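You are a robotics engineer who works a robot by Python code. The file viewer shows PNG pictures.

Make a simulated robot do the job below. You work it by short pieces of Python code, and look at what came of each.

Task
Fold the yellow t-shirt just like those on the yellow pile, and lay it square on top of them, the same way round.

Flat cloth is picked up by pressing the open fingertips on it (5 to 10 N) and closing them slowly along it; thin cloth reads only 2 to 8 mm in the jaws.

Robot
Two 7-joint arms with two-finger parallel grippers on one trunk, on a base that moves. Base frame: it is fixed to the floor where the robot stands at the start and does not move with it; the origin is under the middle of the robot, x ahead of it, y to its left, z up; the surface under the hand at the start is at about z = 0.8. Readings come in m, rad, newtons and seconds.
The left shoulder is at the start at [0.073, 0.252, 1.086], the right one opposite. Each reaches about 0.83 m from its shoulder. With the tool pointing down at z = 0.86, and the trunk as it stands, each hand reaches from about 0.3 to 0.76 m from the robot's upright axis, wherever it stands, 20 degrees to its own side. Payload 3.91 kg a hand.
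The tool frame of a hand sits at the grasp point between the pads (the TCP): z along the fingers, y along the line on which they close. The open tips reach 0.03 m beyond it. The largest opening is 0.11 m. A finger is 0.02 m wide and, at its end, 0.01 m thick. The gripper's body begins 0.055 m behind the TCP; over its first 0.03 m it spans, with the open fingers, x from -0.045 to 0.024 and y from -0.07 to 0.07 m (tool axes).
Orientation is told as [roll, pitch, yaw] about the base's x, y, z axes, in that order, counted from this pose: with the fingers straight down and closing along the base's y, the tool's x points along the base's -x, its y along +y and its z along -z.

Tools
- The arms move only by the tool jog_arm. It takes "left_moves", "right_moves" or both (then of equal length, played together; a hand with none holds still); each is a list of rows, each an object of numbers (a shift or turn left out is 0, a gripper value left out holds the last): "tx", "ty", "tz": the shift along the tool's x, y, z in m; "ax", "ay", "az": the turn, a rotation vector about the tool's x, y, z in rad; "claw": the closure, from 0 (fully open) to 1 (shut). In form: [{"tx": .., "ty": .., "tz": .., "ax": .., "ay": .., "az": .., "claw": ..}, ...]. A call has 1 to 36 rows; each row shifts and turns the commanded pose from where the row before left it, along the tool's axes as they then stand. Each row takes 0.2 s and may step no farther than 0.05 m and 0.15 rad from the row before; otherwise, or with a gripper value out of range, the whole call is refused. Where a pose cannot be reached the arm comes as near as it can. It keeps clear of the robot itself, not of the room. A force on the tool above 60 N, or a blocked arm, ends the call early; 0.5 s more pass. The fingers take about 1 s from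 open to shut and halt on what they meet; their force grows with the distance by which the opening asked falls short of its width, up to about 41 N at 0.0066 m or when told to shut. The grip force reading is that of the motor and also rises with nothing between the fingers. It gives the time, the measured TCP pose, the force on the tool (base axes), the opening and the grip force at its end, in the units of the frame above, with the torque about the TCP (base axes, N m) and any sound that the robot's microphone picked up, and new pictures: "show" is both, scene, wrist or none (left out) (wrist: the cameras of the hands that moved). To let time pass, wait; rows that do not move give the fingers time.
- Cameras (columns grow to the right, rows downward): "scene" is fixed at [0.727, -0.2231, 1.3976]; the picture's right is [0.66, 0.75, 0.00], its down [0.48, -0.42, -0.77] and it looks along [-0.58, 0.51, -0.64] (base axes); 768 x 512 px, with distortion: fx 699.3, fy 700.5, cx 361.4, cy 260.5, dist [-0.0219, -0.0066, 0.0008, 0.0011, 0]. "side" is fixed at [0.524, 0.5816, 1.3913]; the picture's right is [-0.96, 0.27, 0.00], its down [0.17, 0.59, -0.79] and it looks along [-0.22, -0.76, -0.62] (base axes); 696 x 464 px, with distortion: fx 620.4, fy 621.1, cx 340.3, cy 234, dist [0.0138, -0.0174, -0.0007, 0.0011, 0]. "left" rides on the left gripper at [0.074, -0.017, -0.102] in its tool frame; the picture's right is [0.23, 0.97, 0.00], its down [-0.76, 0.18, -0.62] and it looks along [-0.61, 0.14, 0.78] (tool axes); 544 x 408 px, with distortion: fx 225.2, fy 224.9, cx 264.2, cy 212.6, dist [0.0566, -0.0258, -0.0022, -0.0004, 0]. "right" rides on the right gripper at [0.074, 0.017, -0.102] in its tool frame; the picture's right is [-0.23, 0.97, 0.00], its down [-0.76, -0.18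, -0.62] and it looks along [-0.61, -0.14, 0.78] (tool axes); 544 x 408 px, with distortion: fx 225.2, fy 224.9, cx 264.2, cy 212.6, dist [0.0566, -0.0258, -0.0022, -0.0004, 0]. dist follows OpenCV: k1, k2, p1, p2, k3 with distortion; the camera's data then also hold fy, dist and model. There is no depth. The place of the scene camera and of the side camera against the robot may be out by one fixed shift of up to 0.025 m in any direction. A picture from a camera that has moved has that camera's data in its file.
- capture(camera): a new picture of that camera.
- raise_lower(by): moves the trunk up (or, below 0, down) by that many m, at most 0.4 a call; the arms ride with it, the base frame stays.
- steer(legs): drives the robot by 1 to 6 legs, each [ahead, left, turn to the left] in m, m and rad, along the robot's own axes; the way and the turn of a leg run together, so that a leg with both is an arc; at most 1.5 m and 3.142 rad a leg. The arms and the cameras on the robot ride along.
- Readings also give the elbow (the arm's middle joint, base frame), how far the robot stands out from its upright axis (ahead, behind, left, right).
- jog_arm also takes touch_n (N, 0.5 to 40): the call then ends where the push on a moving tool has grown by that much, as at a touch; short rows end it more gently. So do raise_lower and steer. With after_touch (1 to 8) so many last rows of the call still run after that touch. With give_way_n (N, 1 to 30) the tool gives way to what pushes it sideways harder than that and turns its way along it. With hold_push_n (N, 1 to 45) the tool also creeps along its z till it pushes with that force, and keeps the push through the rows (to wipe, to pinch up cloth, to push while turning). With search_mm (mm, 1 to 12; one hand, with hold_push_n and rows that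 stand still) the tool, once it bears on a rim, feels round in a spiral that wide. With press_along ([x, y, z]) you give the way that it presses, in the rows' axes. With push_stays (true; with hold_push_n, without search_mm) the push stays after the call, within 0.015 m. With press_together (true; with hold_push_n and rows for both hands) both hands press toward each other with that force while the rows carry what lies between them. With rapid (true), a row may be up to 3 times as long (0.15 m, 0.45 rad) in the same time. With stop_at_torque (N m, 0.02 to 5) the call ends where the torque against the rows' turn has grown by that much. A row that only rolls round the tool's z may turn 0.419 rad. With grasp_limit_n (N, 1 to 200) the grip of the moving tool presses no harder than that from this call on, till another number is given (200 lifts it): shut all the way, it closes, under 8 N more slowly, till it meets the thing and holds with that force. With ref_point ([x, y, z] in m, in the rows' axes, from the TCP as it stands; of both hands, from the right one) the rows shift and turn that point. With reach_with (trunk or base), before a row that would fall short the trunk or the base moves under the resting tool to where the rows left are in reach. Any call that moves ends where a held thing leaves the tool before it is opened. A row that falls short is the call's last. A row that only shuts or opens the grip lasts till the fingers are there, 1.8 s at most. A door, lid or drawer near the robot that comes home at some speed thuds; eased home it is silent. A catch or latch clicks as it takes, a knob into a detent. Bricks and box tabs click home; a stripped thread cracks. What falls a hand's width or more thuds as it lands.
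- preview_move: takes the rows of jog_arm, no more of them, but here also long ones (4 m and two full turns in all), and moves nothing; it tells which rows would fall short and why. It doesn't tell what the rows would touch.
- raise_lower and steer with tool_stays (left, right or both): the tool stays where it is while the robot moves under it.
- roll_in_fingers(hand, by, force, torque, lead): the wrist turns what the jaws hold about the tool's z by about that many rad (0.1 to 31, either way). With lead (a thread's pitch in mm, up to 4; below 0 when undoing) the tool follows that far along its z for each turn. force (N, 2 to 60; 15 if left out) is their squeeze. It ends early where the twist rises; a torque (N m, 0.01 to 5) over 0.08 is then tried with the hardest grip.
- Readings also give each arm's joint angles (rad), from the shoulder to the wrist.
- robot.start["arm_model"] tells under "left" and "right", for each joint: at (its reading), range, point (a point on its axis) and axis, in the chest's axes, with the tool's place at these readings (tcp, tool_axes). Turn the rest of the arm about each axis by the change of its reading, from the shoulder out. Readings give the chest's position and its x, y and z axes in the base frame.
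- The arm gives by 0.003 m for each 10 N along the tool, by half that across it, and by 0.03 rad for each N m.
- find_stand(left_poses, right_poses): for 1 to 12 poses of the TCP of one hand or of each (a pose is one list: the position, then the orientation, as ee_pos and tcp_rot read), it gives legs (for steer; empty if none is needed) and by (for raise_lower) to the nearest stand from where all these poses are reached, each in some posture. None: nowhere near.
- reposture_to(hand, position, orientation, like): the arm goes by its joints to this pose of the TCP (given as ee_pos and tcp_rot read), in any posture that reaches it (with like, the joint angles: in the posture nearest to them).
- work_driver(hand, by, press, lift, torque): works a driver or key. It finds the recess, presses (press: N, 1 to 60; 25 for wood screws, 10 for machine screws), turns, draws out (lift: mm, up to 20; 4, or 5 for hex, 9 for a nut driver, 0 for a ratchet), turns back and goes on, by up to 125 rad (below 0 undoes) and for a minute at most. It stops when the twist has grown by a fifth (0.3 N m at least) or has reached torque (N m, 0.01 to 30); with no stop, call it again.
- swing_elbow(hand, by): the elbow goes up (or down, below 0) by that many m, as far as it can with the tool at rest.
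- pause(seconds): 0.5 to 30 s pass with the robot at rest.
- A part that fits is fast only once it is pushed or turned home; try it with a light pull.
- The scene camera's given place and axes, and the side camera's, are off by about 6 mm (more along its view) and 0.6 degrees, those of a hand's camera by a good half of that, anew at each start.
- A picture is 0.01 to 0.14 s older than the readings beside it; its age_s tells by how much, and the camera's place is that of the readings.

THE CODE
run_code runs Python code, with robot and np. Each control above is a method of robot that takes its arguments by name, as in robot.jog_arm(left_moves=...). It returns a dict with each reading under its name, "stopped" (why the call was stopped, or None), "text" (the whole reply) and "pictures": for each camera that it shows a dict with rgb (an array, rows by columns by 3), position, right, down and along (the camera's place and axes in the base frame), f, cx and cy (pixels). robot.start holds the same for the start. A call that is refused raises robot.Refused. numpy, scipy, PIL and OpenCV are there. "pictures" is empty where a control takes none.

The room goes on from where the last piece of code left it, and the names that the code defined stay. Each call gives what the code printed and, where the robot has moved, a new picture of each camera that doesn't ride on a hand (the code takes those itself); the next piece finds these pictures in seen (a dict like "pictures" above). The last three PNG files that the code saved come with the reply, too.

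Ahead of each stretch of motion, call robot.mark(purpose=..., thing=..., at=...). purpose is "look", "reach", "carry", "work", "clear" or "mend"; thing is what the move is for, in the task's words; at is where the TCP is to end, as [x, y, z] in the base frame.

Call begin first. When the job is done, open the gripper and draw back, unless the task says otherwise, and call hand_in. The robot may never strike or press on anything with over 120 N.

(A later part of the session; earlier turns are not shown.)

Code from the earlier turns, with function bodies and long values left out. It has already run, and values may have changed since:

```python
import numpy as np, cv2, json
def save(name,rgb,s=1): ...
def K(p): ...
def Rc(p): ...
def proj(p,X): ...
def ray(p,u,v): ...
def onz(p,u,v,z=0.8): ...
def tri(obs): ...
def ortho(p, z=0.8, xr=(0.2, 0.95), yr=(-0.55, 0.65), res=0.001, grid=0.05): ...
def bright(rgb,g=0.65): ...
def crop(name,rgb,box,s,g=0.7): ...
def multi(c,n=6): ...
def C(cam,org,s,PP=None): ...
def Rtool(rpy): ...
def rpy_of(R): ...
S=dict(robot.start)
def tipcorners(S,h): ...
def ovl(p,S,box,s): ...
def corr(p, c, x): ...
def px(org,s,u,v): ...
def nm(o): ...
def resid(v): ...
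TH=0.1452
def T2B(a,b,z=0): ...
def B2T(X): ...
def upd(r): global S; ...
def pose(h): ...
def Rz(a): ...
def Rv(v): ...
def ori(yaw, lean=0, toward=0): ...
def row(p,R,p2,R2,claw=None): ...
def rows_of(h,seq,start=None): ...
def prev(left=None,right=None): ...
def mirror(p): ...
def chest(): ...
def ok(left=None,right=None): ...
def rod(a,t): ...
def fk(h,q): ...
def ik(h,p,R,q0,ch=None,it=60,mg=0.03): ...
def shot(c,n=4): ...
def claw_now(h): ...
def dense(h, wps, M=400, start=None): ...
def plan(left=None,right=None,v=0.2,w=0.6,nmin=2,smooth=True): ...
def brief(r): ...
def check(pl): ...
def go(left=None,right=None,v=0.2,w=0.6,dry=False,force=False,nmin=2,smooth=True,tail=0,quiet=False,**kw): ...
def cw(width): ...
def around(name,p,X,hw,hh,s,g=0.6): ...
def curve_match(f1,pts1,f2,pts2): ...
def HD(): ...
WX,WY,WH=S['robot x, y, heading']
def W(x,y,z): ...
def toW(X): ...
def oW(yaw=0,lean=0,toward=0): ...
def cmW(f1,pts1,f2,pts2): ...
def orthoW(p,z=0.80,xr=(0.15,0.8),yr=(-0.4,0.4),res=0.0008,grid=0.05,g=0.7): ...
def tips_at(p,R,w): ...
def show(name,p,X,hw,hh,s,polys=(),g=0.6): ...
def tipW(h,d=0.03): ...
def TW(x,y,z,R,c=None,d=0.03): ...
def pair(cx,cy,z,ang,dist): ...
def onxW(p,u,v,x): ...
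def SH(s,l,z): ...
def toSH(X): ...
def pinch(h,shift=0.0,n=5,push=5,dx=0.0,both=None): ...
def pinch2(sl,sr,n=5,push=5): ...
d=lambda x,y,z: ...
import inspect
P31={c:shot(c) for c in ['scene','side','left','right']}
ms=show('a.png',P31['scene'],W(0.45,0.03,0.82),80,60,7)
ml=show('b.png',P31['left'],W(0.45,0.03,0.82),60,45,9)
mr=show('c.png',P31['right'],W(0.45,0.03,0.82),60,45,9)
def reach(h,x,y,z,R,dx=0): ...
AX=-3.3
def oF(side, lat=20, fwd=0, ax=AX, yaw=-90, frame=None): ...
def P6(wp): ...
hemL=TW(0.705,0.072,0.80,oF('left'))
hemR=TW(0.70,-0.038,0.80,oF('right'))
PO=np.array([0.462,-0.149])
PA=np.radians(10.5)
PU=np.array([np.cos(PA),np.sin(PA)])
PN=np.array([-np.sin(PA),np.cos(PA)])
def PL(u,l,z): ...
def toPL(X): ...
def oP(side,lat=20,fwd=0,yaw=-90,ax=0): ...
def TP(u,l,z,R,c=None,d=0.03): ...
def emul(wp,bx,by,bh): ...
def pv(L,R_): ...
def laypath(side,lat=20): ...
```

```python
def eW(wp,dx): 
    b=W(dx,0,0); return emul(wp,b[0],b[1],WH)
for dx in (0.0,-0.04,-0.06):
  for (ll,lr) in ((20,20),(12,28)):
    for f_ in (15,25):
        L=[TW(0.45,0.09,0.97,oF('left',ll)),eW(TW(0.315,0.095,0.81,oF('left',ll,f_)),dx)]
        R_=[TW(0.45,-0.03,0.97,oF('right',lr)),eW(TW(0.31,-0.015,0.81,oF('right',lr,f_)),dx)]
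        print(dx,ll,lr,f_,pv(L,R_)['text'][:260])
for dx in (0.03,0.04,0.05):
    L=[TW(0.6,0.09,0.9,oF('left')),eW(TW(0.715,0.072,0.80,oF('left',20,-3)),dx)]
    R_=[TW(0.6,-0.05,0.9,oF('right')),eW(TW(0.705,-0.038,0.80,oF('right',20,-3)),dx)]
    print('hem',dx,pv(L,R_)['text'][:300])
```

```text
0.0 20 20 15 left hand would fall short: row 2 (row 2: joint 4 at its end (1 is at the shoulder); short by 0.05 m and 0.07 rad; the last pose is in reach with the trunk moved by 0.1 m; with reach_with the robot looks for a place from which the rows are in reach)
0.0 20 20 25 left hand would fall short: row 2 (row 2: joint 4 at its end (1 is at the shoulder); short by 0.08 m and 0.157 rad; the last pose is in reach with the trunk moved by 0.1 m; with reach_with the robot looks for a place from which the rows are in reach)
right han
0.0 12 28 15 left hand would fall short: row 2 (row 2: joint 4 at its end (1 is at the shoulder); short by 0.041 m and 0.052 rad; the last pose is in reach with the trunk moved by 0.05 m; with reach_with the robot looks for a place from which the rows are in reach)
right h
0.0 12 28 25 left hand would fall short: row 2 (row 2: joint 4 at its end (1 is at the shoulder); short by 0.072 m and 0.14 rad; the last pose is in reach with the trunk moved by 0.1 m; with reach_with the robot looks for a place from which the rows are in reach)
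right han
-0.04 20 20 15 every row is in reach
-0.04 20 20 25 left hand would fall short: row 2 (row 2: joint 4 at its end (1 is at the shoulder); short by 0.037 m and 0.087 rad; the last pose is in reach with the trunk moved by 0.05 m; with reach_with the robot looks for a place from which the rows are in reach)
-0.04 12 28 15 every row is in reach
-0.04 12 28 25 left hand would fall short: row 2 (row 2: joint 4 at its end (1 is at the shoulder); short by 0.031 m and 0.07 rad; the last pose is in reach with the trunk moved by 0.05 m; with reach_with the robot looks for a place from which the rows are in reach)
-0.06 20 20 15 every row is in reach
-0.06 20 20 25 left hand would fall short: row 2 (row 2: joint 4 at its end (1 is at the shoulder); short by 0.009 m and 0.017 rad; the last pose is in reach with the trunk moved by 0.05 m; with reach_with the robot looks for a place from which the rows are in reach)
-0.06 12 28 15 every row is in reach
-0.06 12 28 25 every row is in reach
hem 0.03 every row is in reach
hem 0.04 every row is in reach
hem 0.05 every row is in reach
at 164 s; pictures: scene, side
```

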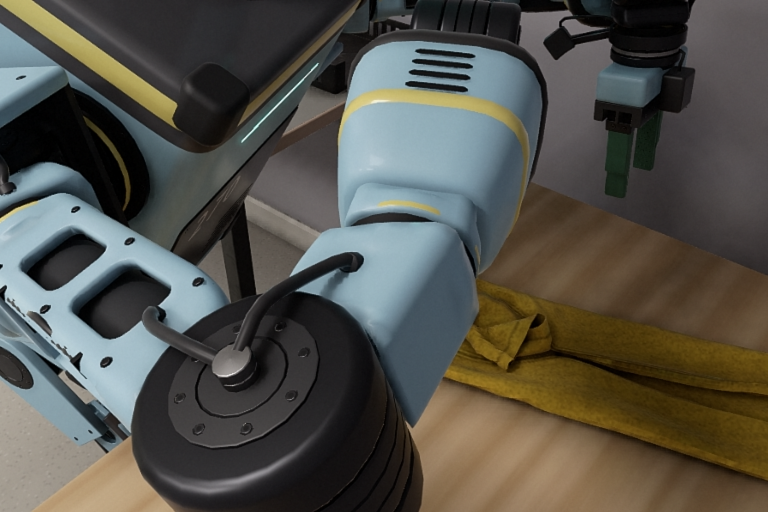

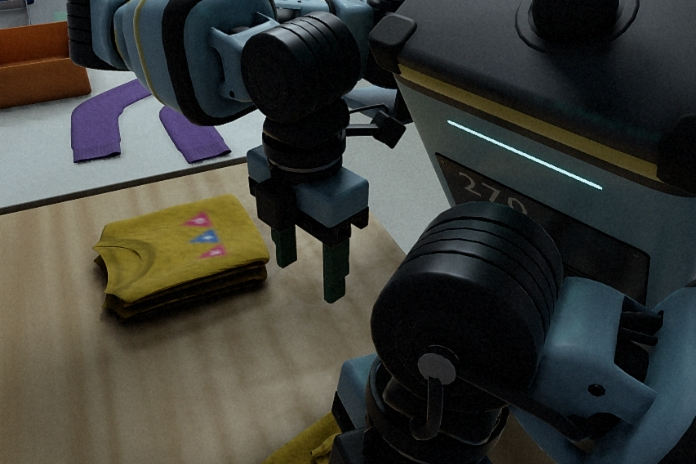

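```python
robot.mark(purpose='reach',thing='sleeve of the yellow t-shirt',at=[float(x) for x in TW(0.432,0.08,0.826,oF('left'))[0]])
r=upd(robot.steer(legs=[[0.042,-0.012,0]])); print(r['text'][:300]); print(r['robot x, y, heading'],np.round(toW(np.r_[r['robot x, y, heading'][:2],0]),4))
RL=oF('left',20,0); RR=oF('right',20,0)
pl=go(left=[TW(0.46,0.115,0.90,oF('left',15,0,yaw=-65),cw(0.03)),TW(0.434,0.082,0.828,RL,cw(0.008))],
      right=[TW(0.52,-0.11,0.95,oF('right',10,0,yaw=-50),cw(0.05)),TW(0.64,-0.09,0.91,RR,cw(0.04))],v=0.2,w=0.65)
print(tipW('left'),tipW('right'))
P32={c:shot(c,2) for c in ['scene','left','right']}
save('a.png',np.hstack([bright(P32['left']['rgb'],0.7),bright(P32['right']['rgb'],0.7)]),1.6)
```

```text
time: 165.3
left_ee_pos: [0.4947, 0.411, 0.9996]
left_tcp_rot: [-0.023, -0.134, 0.147]
left_wrist_force: [0.3, -0.2, -0.2]
left_ft_torque: [0.05, 0.01, 0.01]
left_gripper_width: 0.06
left_gripper_force: 0.0
left_joint angles: [2.079, 0.613, -1.234, 1.857, 1.55, -1.782, 0.876]
left_elbow: [0.2349, 0.
[0.1169, 0.0525, 0.5] [ 0.0408 -0.0078  0.    ]
t 168.7 stopped: None
left p [0.4142, 0.3272, 0.8566] rpy [  0.4 -20.1 -65. ] F [-0.2, -0.5, -0.5] w 0.0081 gf 0.1 q [1.681, 0.77, -1.279, 2.224, 1.401, -1.4, -0.243]
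right p [0.6868, 0.2556, 0.9394] rpy [  0.1  19.9 -64.8] F [-0.6, 0.1, -0.2] w 0.0401 gf 0.0 q [2.091, 0.468, -1.461, 1.377, -1.405, 1.386, -0.614]
left joints allow a turn about the tool's z of [2.793, -3.316]
right joints allow a turn about the tool's z of [3.665, -2.269]
[0.4326 0.082  0.8284] [ 0.6393 -0.0902  0.9112]
at 169 s; pictures: scene, side, a.png
```

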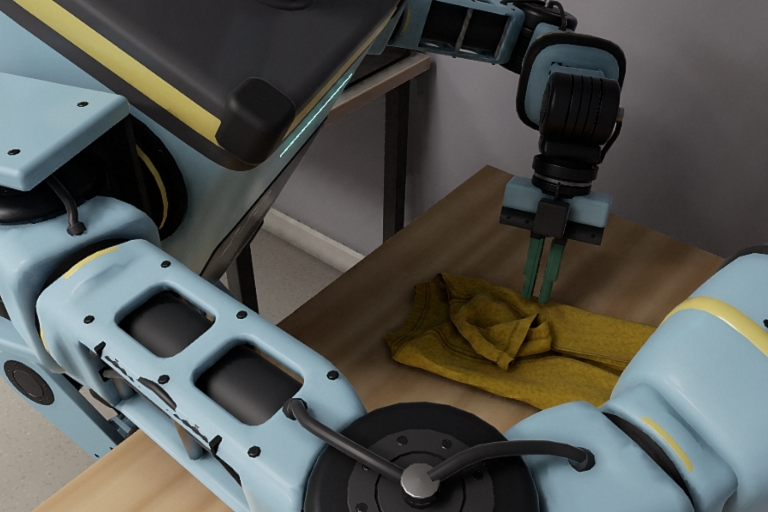

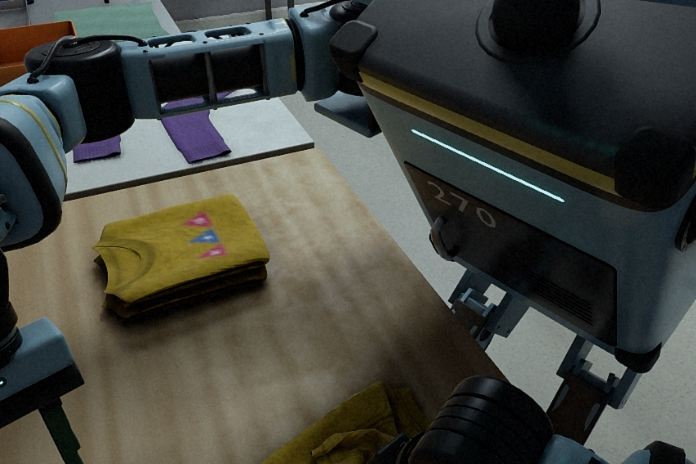

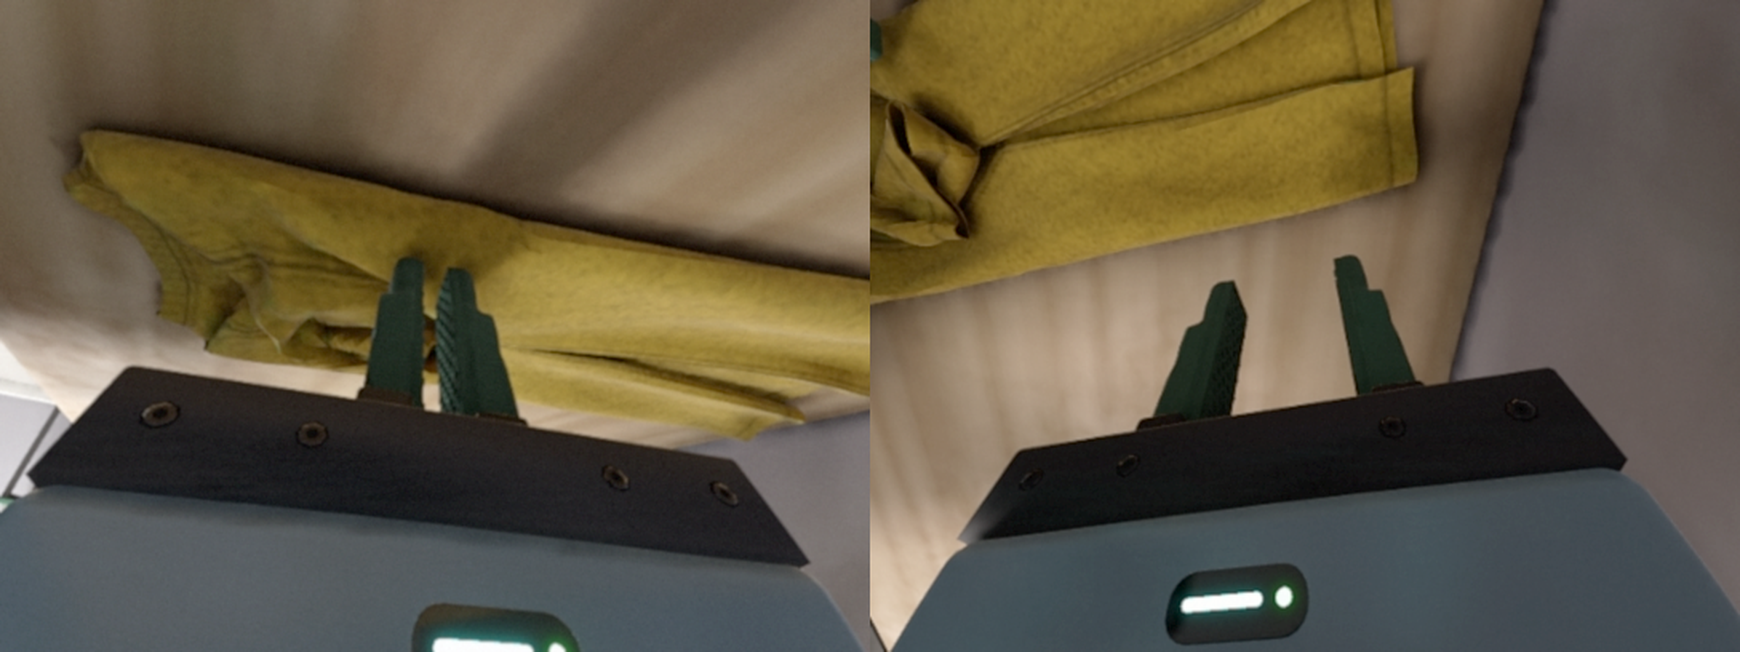

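```python
robot.mark(purpose='work',thing='sleeve of the yellow t-shirt',at=[float(x) for x in TW(0.474,-0.002,0.812,RL)[0]])
go(left=[TW(0.447,0.05,0.826,RL),TW(0.464,0.018,0.823,RL),TW(0.474,-0.002,0.819,RL)],v=0.07)
print(tipW('left'))
P33={c:shot(c,2) for c in ['scene','left','right']}
ms=show('a.png',P33['scene'],W(0.45,0.03,0.82),120,80,5)
save('b.png',np.hstack([bright(P33['left']['rgb'],0.7),bright(P33['right']['rgb'],0.7)]),1.6)
```

```text
t 170.8 stopped: None
left p [0.4918, 0.2736, 0.8469] rpy [ -0.2 -19.7 -64.7] F [0.0, -0.6, -0.7] w 0.0081 gf 0.0 q [1.731, 0.48, -1.333, 1.953, 1.36, -1.408, -0.218]
right p [0.6866, 0.2554, 0.939] rpy [  0.2  19.8 -64.7] F [-0.6, 0.3, 0.1] w 0.0401 gf 0.0 q [2.093, 0.469, -1.459, 1.381, -1.407, 1.386, -0.614]
left joints allow a turn about the tool's z of [2.793, -3.491]
[ 0.4751 -0.0018  0.8187]
at 171 s; pictures: scene, side, a.png, b.png
```

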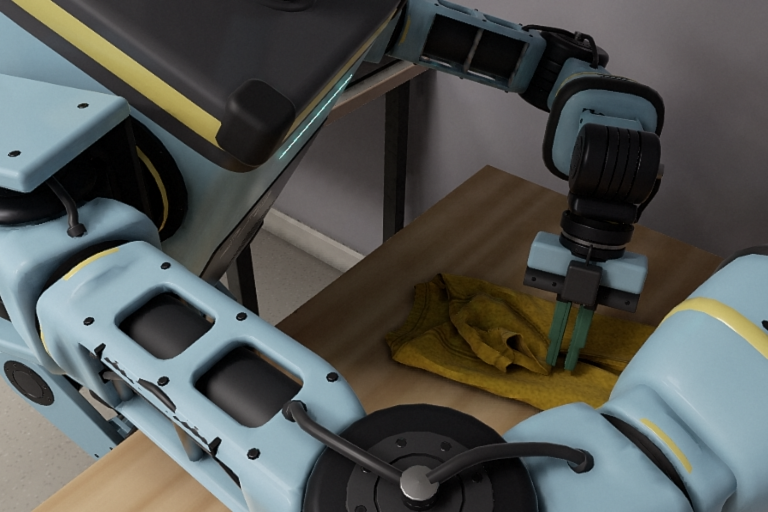

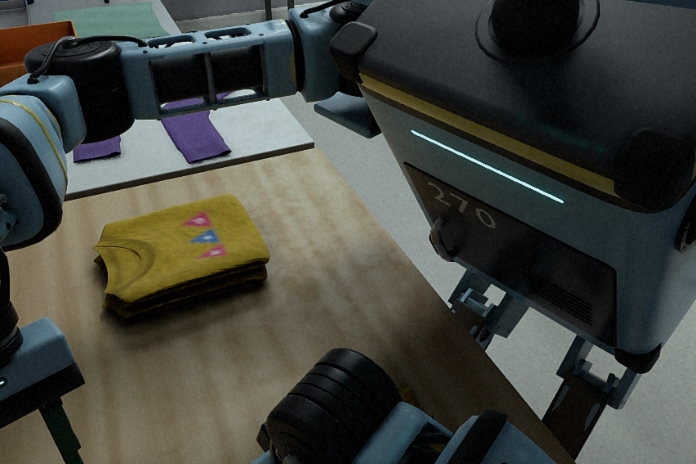

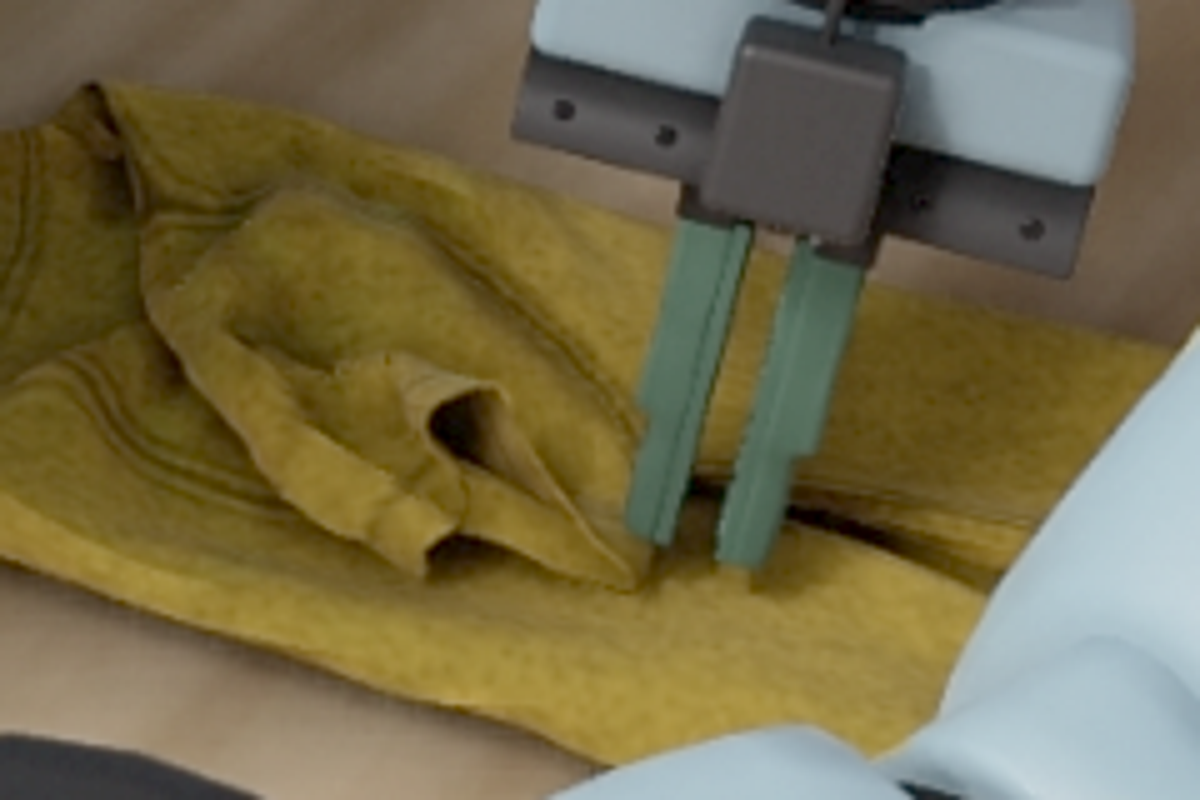

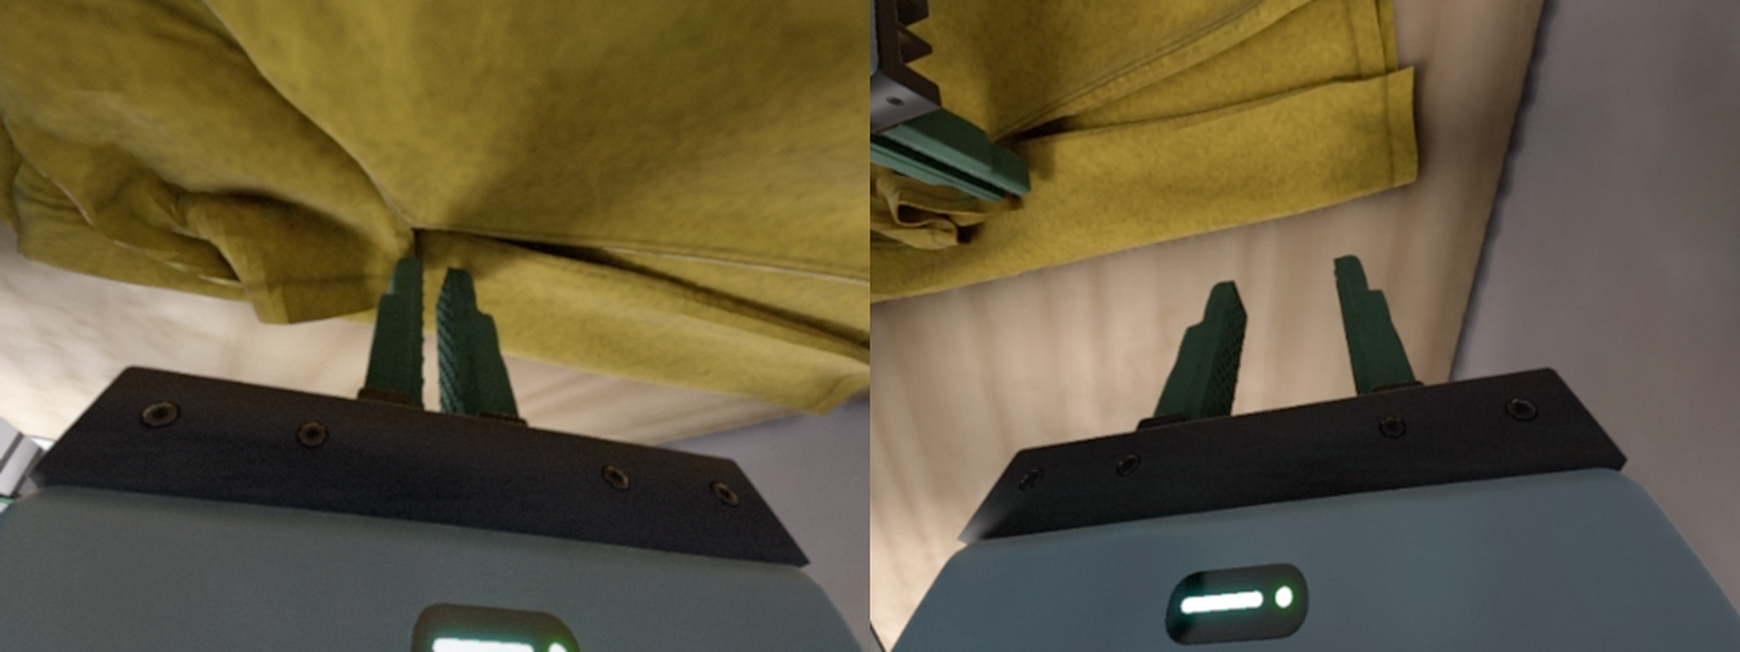

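```python
mr=show('b.png',P33['right'],W(0.44,0.0,0.82),60,50,8)
ml=show('c.png',P33['left'],W(0.44,0.0,0.82),120,80,5)
ms=show('a.png',P33['scene'],W(0.44,0.0,0.82),70,50,8)
```

```text
at 171 s; pictures: b.png, c.png, a.png
```

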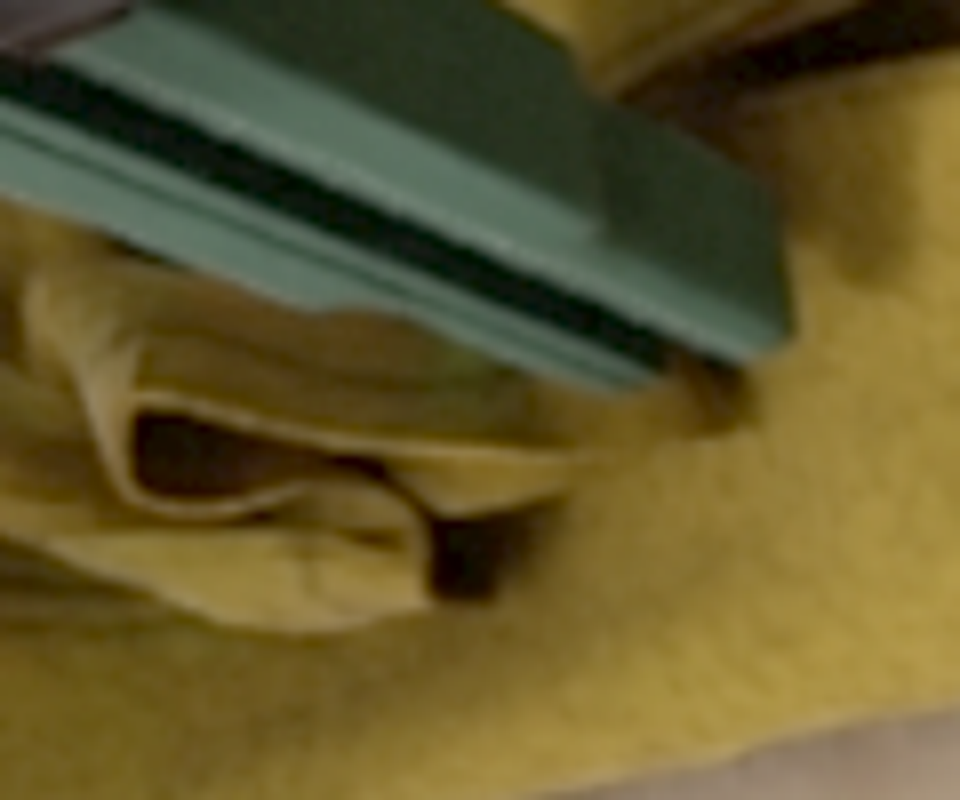

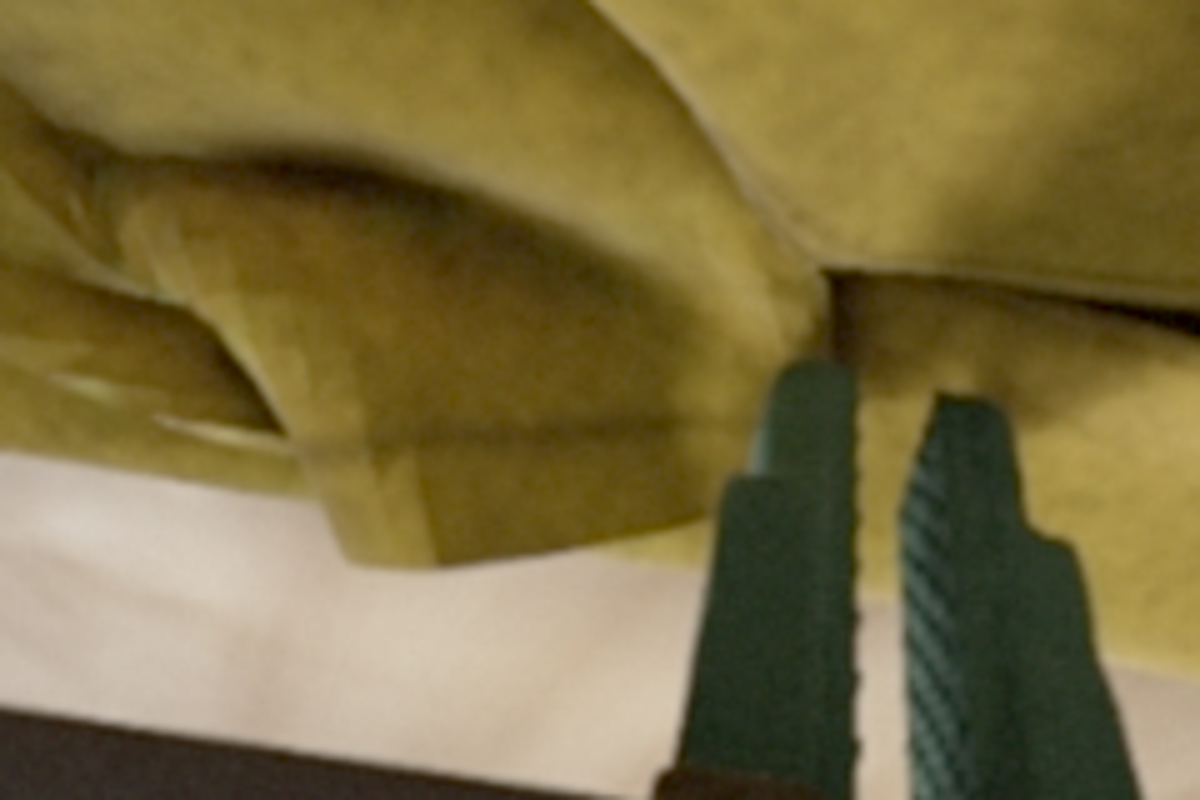

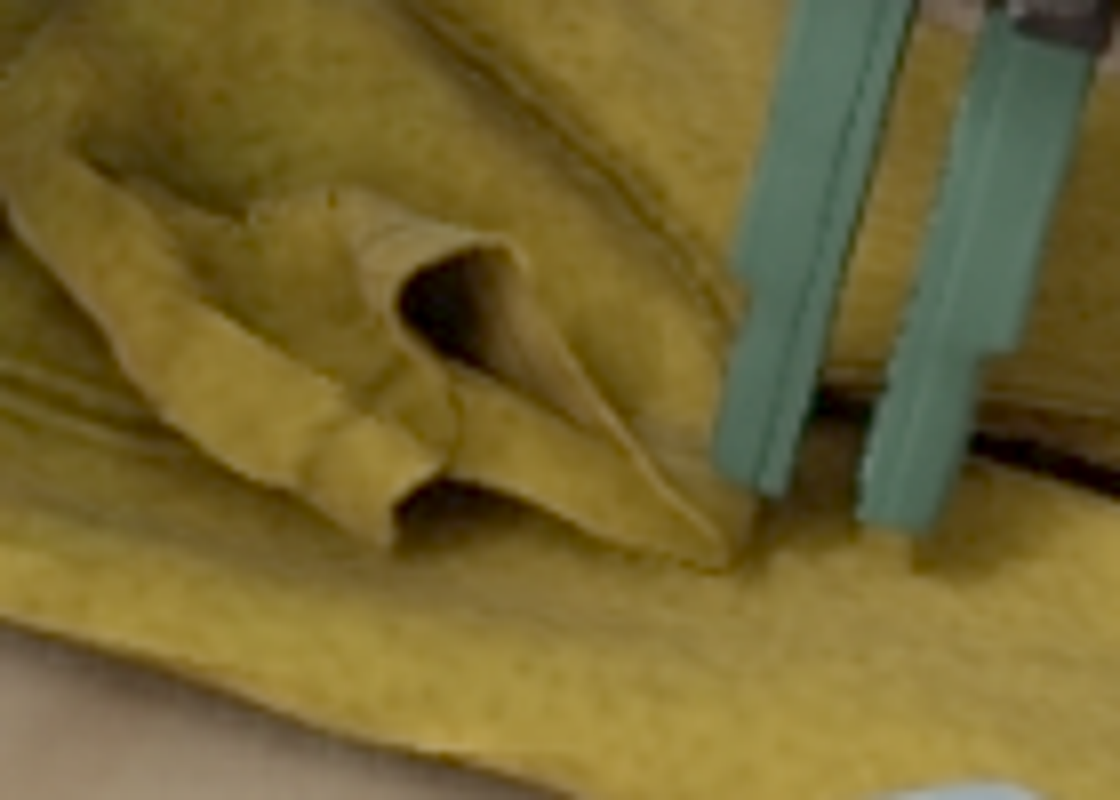

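```python
for nm_,obs in dict(apex=[ms(505,240),ml(435,568),mr(140,400)],apex2=[ms(398,300),ml(345,560),mr(135,495)],root=[ms(335,195),ml(190,300),mr(30,290)],tip=[ms(388,545),mr(420,610)],under=[ms(725,570),mr(600,455)]).items():
    X,r=tri(obs); print(nm_,np.round(toW(X),4),r)
save('a.png',np.hstack([orthoW(P33[c],0.805,(0.5,0.8),(-0.12,0.16),0.0005,0.02) for c in ['right']]+[orthoW(P32['left'],0.805,(0.5,0.8),(-0.12,0.16),0.0005,0.02),orthoW(P31['left'],0.805,(0.5,0.8),(-0.12,0.16),0.0005,0.02)]))
```

```text
apex [0.4272 0.0025 0.8482] [0.0022 0.0005 0.0023]
apex2 [ 0.415  -0.0062  0.8432] [0.0036 0.0009 0.0035]
root [0.4031 0.0211 0.8326] [0.0034 0.0013 0.0035]
tip [ 0.4187 -0.0229  0.8166] [0.0053 0.0053]
under [ 0.4603 -0.0147  0.8214] [0.0073 0.0073]
at 171 s; pictures: a.png
```

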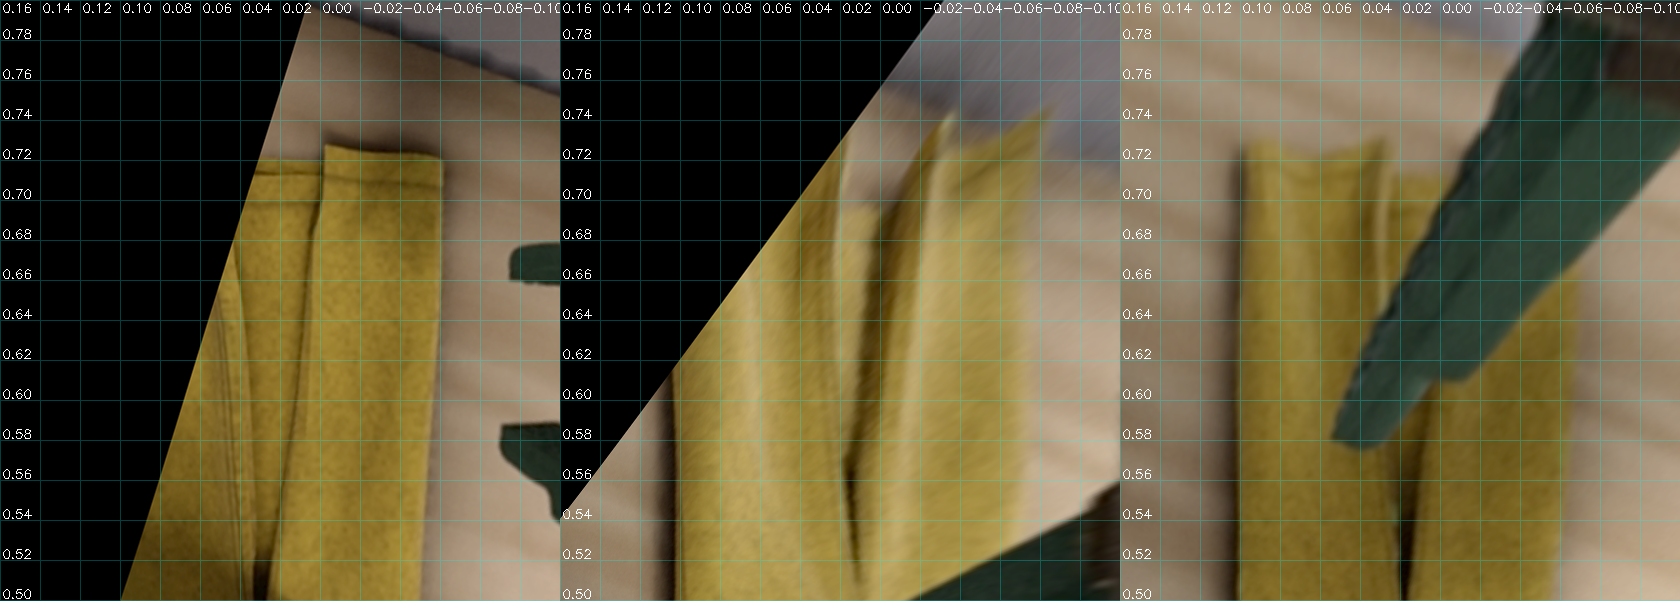

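```python
R5=oF('left',6,0)
robot.mark(purpose='work',thing='sleeve of the yellow t-shirt',at=[float(x) for x in TW(0.412,0.001,0.81,R5)[0]])
go(left=[TW(0.46,0.0,0.833,oF('left',14,0)),TW(0.425,0.001,0.832,oF('left',8,0)),TW(0.413,0.001,0.824,R5)],v=0.07,quiet=True)
r=go(left=[TW(0.412,0.001,0.802,R5)],v=0.03,touch_n=3.5)
print(tipW('left'))
P34={c:shot(c,2) for c in ['scene','left','right']}
ms=show('a.png',P34['scene'],W(0.45,0.03,0.82),120,80,5)
save('b.png',np.hstack([bright(P34['left']['rgb'],0.7),bright(P34['right']['rgb'],0.7)]),1.6)
```

```text
t 174.6 stopped: stopped in row 6 (left hand): the force on the tool changed by as much as was asked; the commanded pose now lies on the row's line, as far along as the tool got
left p [0.438, 0.2396, 0.838] rpy [ -0.3  -6.  -64.9] F [0.0, 0.5, 2.7] w 0.0081 gf 0.0 q [1.78, 0.363, -1.447, 2.08, 1.306, -1.616, 0.049]
right p [0.6866, 0.2553, 0.9389] rpy [  0.1  19.8 -64.7] F [-0.6, 0.6, 0.2] w 0.0401 gf 0.1 q [2.093, 0.469, -1.459, 1.381, -1.405, 1.386, -0.614]
left joints allow a turn about the tool's z of [2.967, -3.142]
stopped in row 6 (left hand) the force on the tool changed by as much as was asked; the commanded pose now lies on the row's line, as far along as the tool got
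[0.4119 0.0008 0.8082]
at 175 s; pictures: scene, side, a.png, b.png
```

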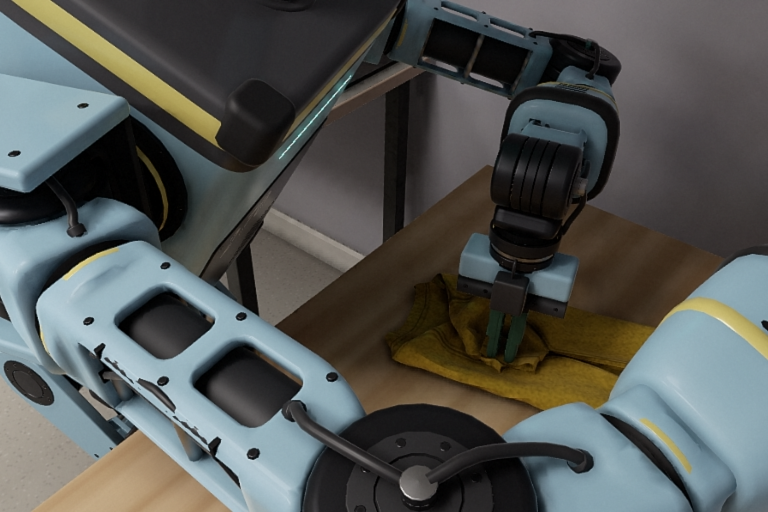

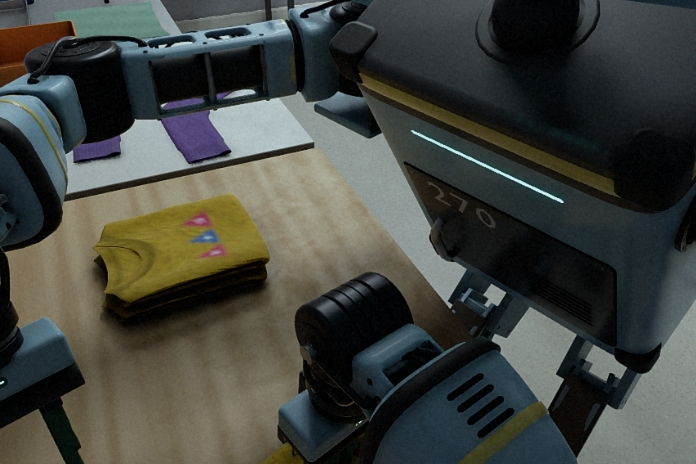

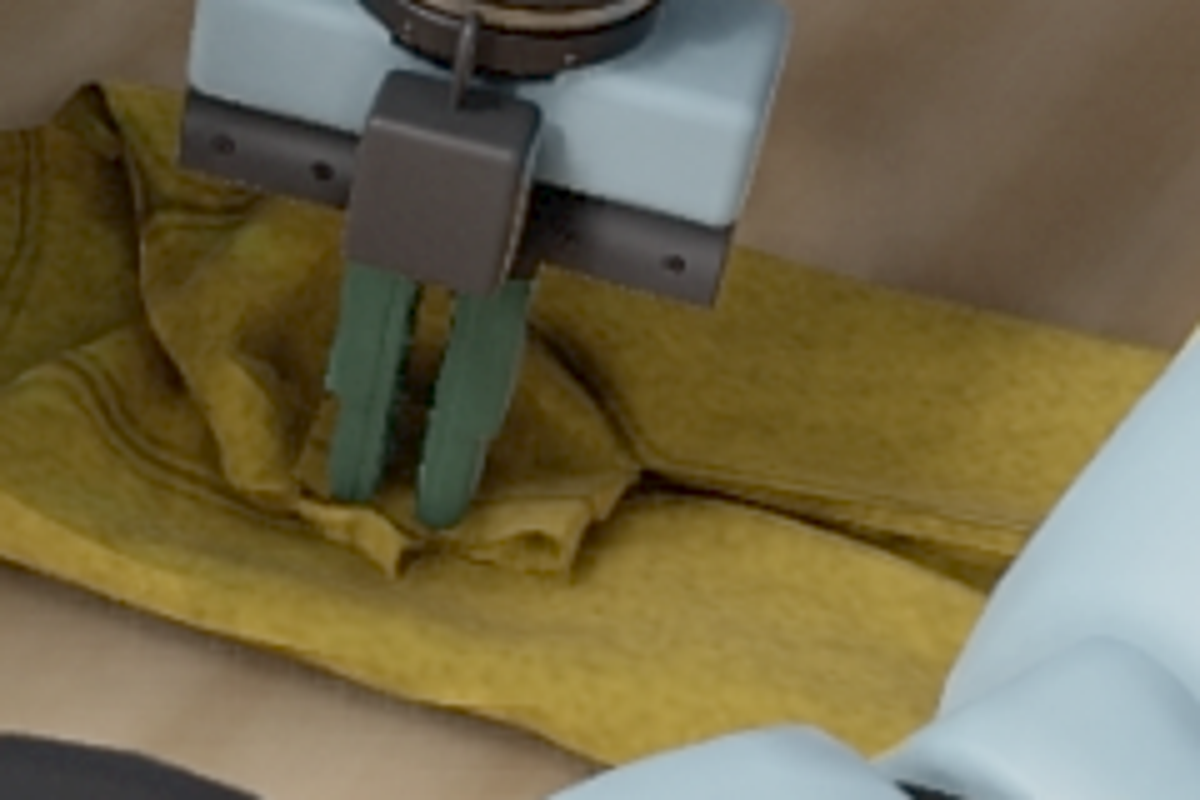

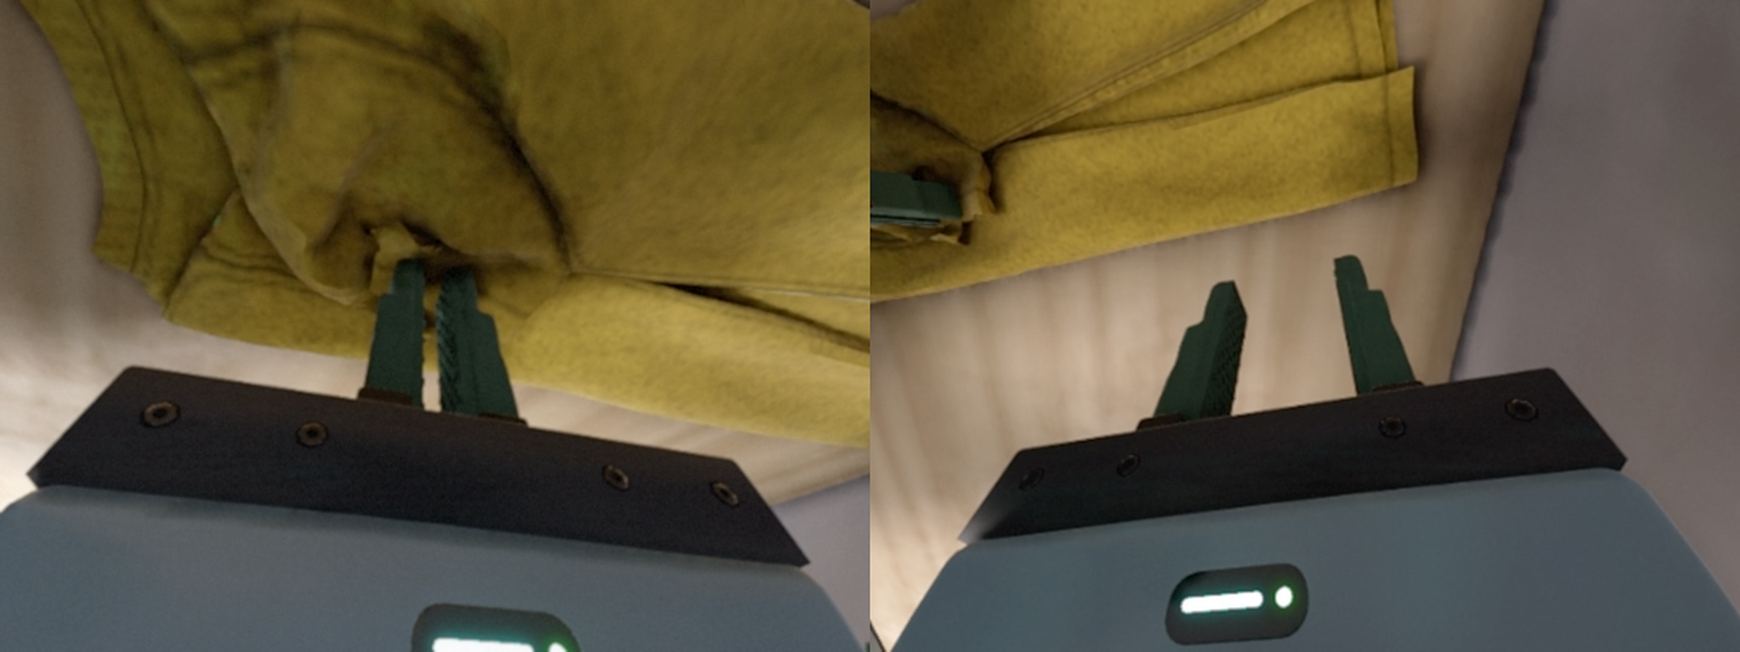

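```python
robot.mark(purpose='reach',thing='hem of the yellow t-shirt',at=[float(x) for x in TW(0.705,0.067,0.80,RL)[0]])
RLh=oF('left',20,-2); RRh=oF('right',20,-2)
p,R=pose('right')
go(left=[TW(0.416,0.006,0.85,R5,cw(0.008)),TW(0.54,0.06,0.89,oF('left',15,0),cw(0.03)),TW(0.703,0.069,0.85,RLh,cw(0.04))],
   right=[(p,R),TW(0.665,-0.072,0.895,RR,cw(0.04)),TW(0.70,-0.034,0.853,RRh,cw(0.04))],v=0.18)
print(tipW('left'),tipW('right'))
P35={c:shot(c,3) for c in ['scene','left','right']}
ms=show('a.png',P35['scene'],W(0.42,0.03,0.82),120,80,5)
save('b.png',np.hstack([bright(P35['left']['rgb'],0.7),bright(P35['right']['rgb'],0.7)]),1.6)
save('c.png',np.hstack([orthoW(P35[c],0.801,(0.5,0.8),(-0.12,0.16),0.0004,0.02) for c in ['left','right']]))
```

```text
t 178.1 stopped: None
left p [0.6589, 0.4447, 0.8784] rpy [ -1.9 -19.9 -64.3] F [-0.3, 0.2, 0.1] w 0.0399 gf 0.0 q [1.911, 0.213, -1.194, 0.834, 1.518, -1.538, -1.049]
right p [0.7149, 0.3341, 0.881] rpy [ -1.7  20.  -65.5] F [-0.6, 0.3, 0.0] w 0.0401 gf 0.1 q [2.019, 0.143, -1.473, 0.833, -1.412, 1.363, -0.85]
left joints allow a turn about the tool's z of [1.92, -4.014]
right joints allow a turn about the tool's z of [3.84, -2.094]
[0.7027 0.0691 0.8502] [ 0.7006 -0.0344  0.8528]
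at 178 s; pictures: scene, side, a.png, b.png, c.png
```

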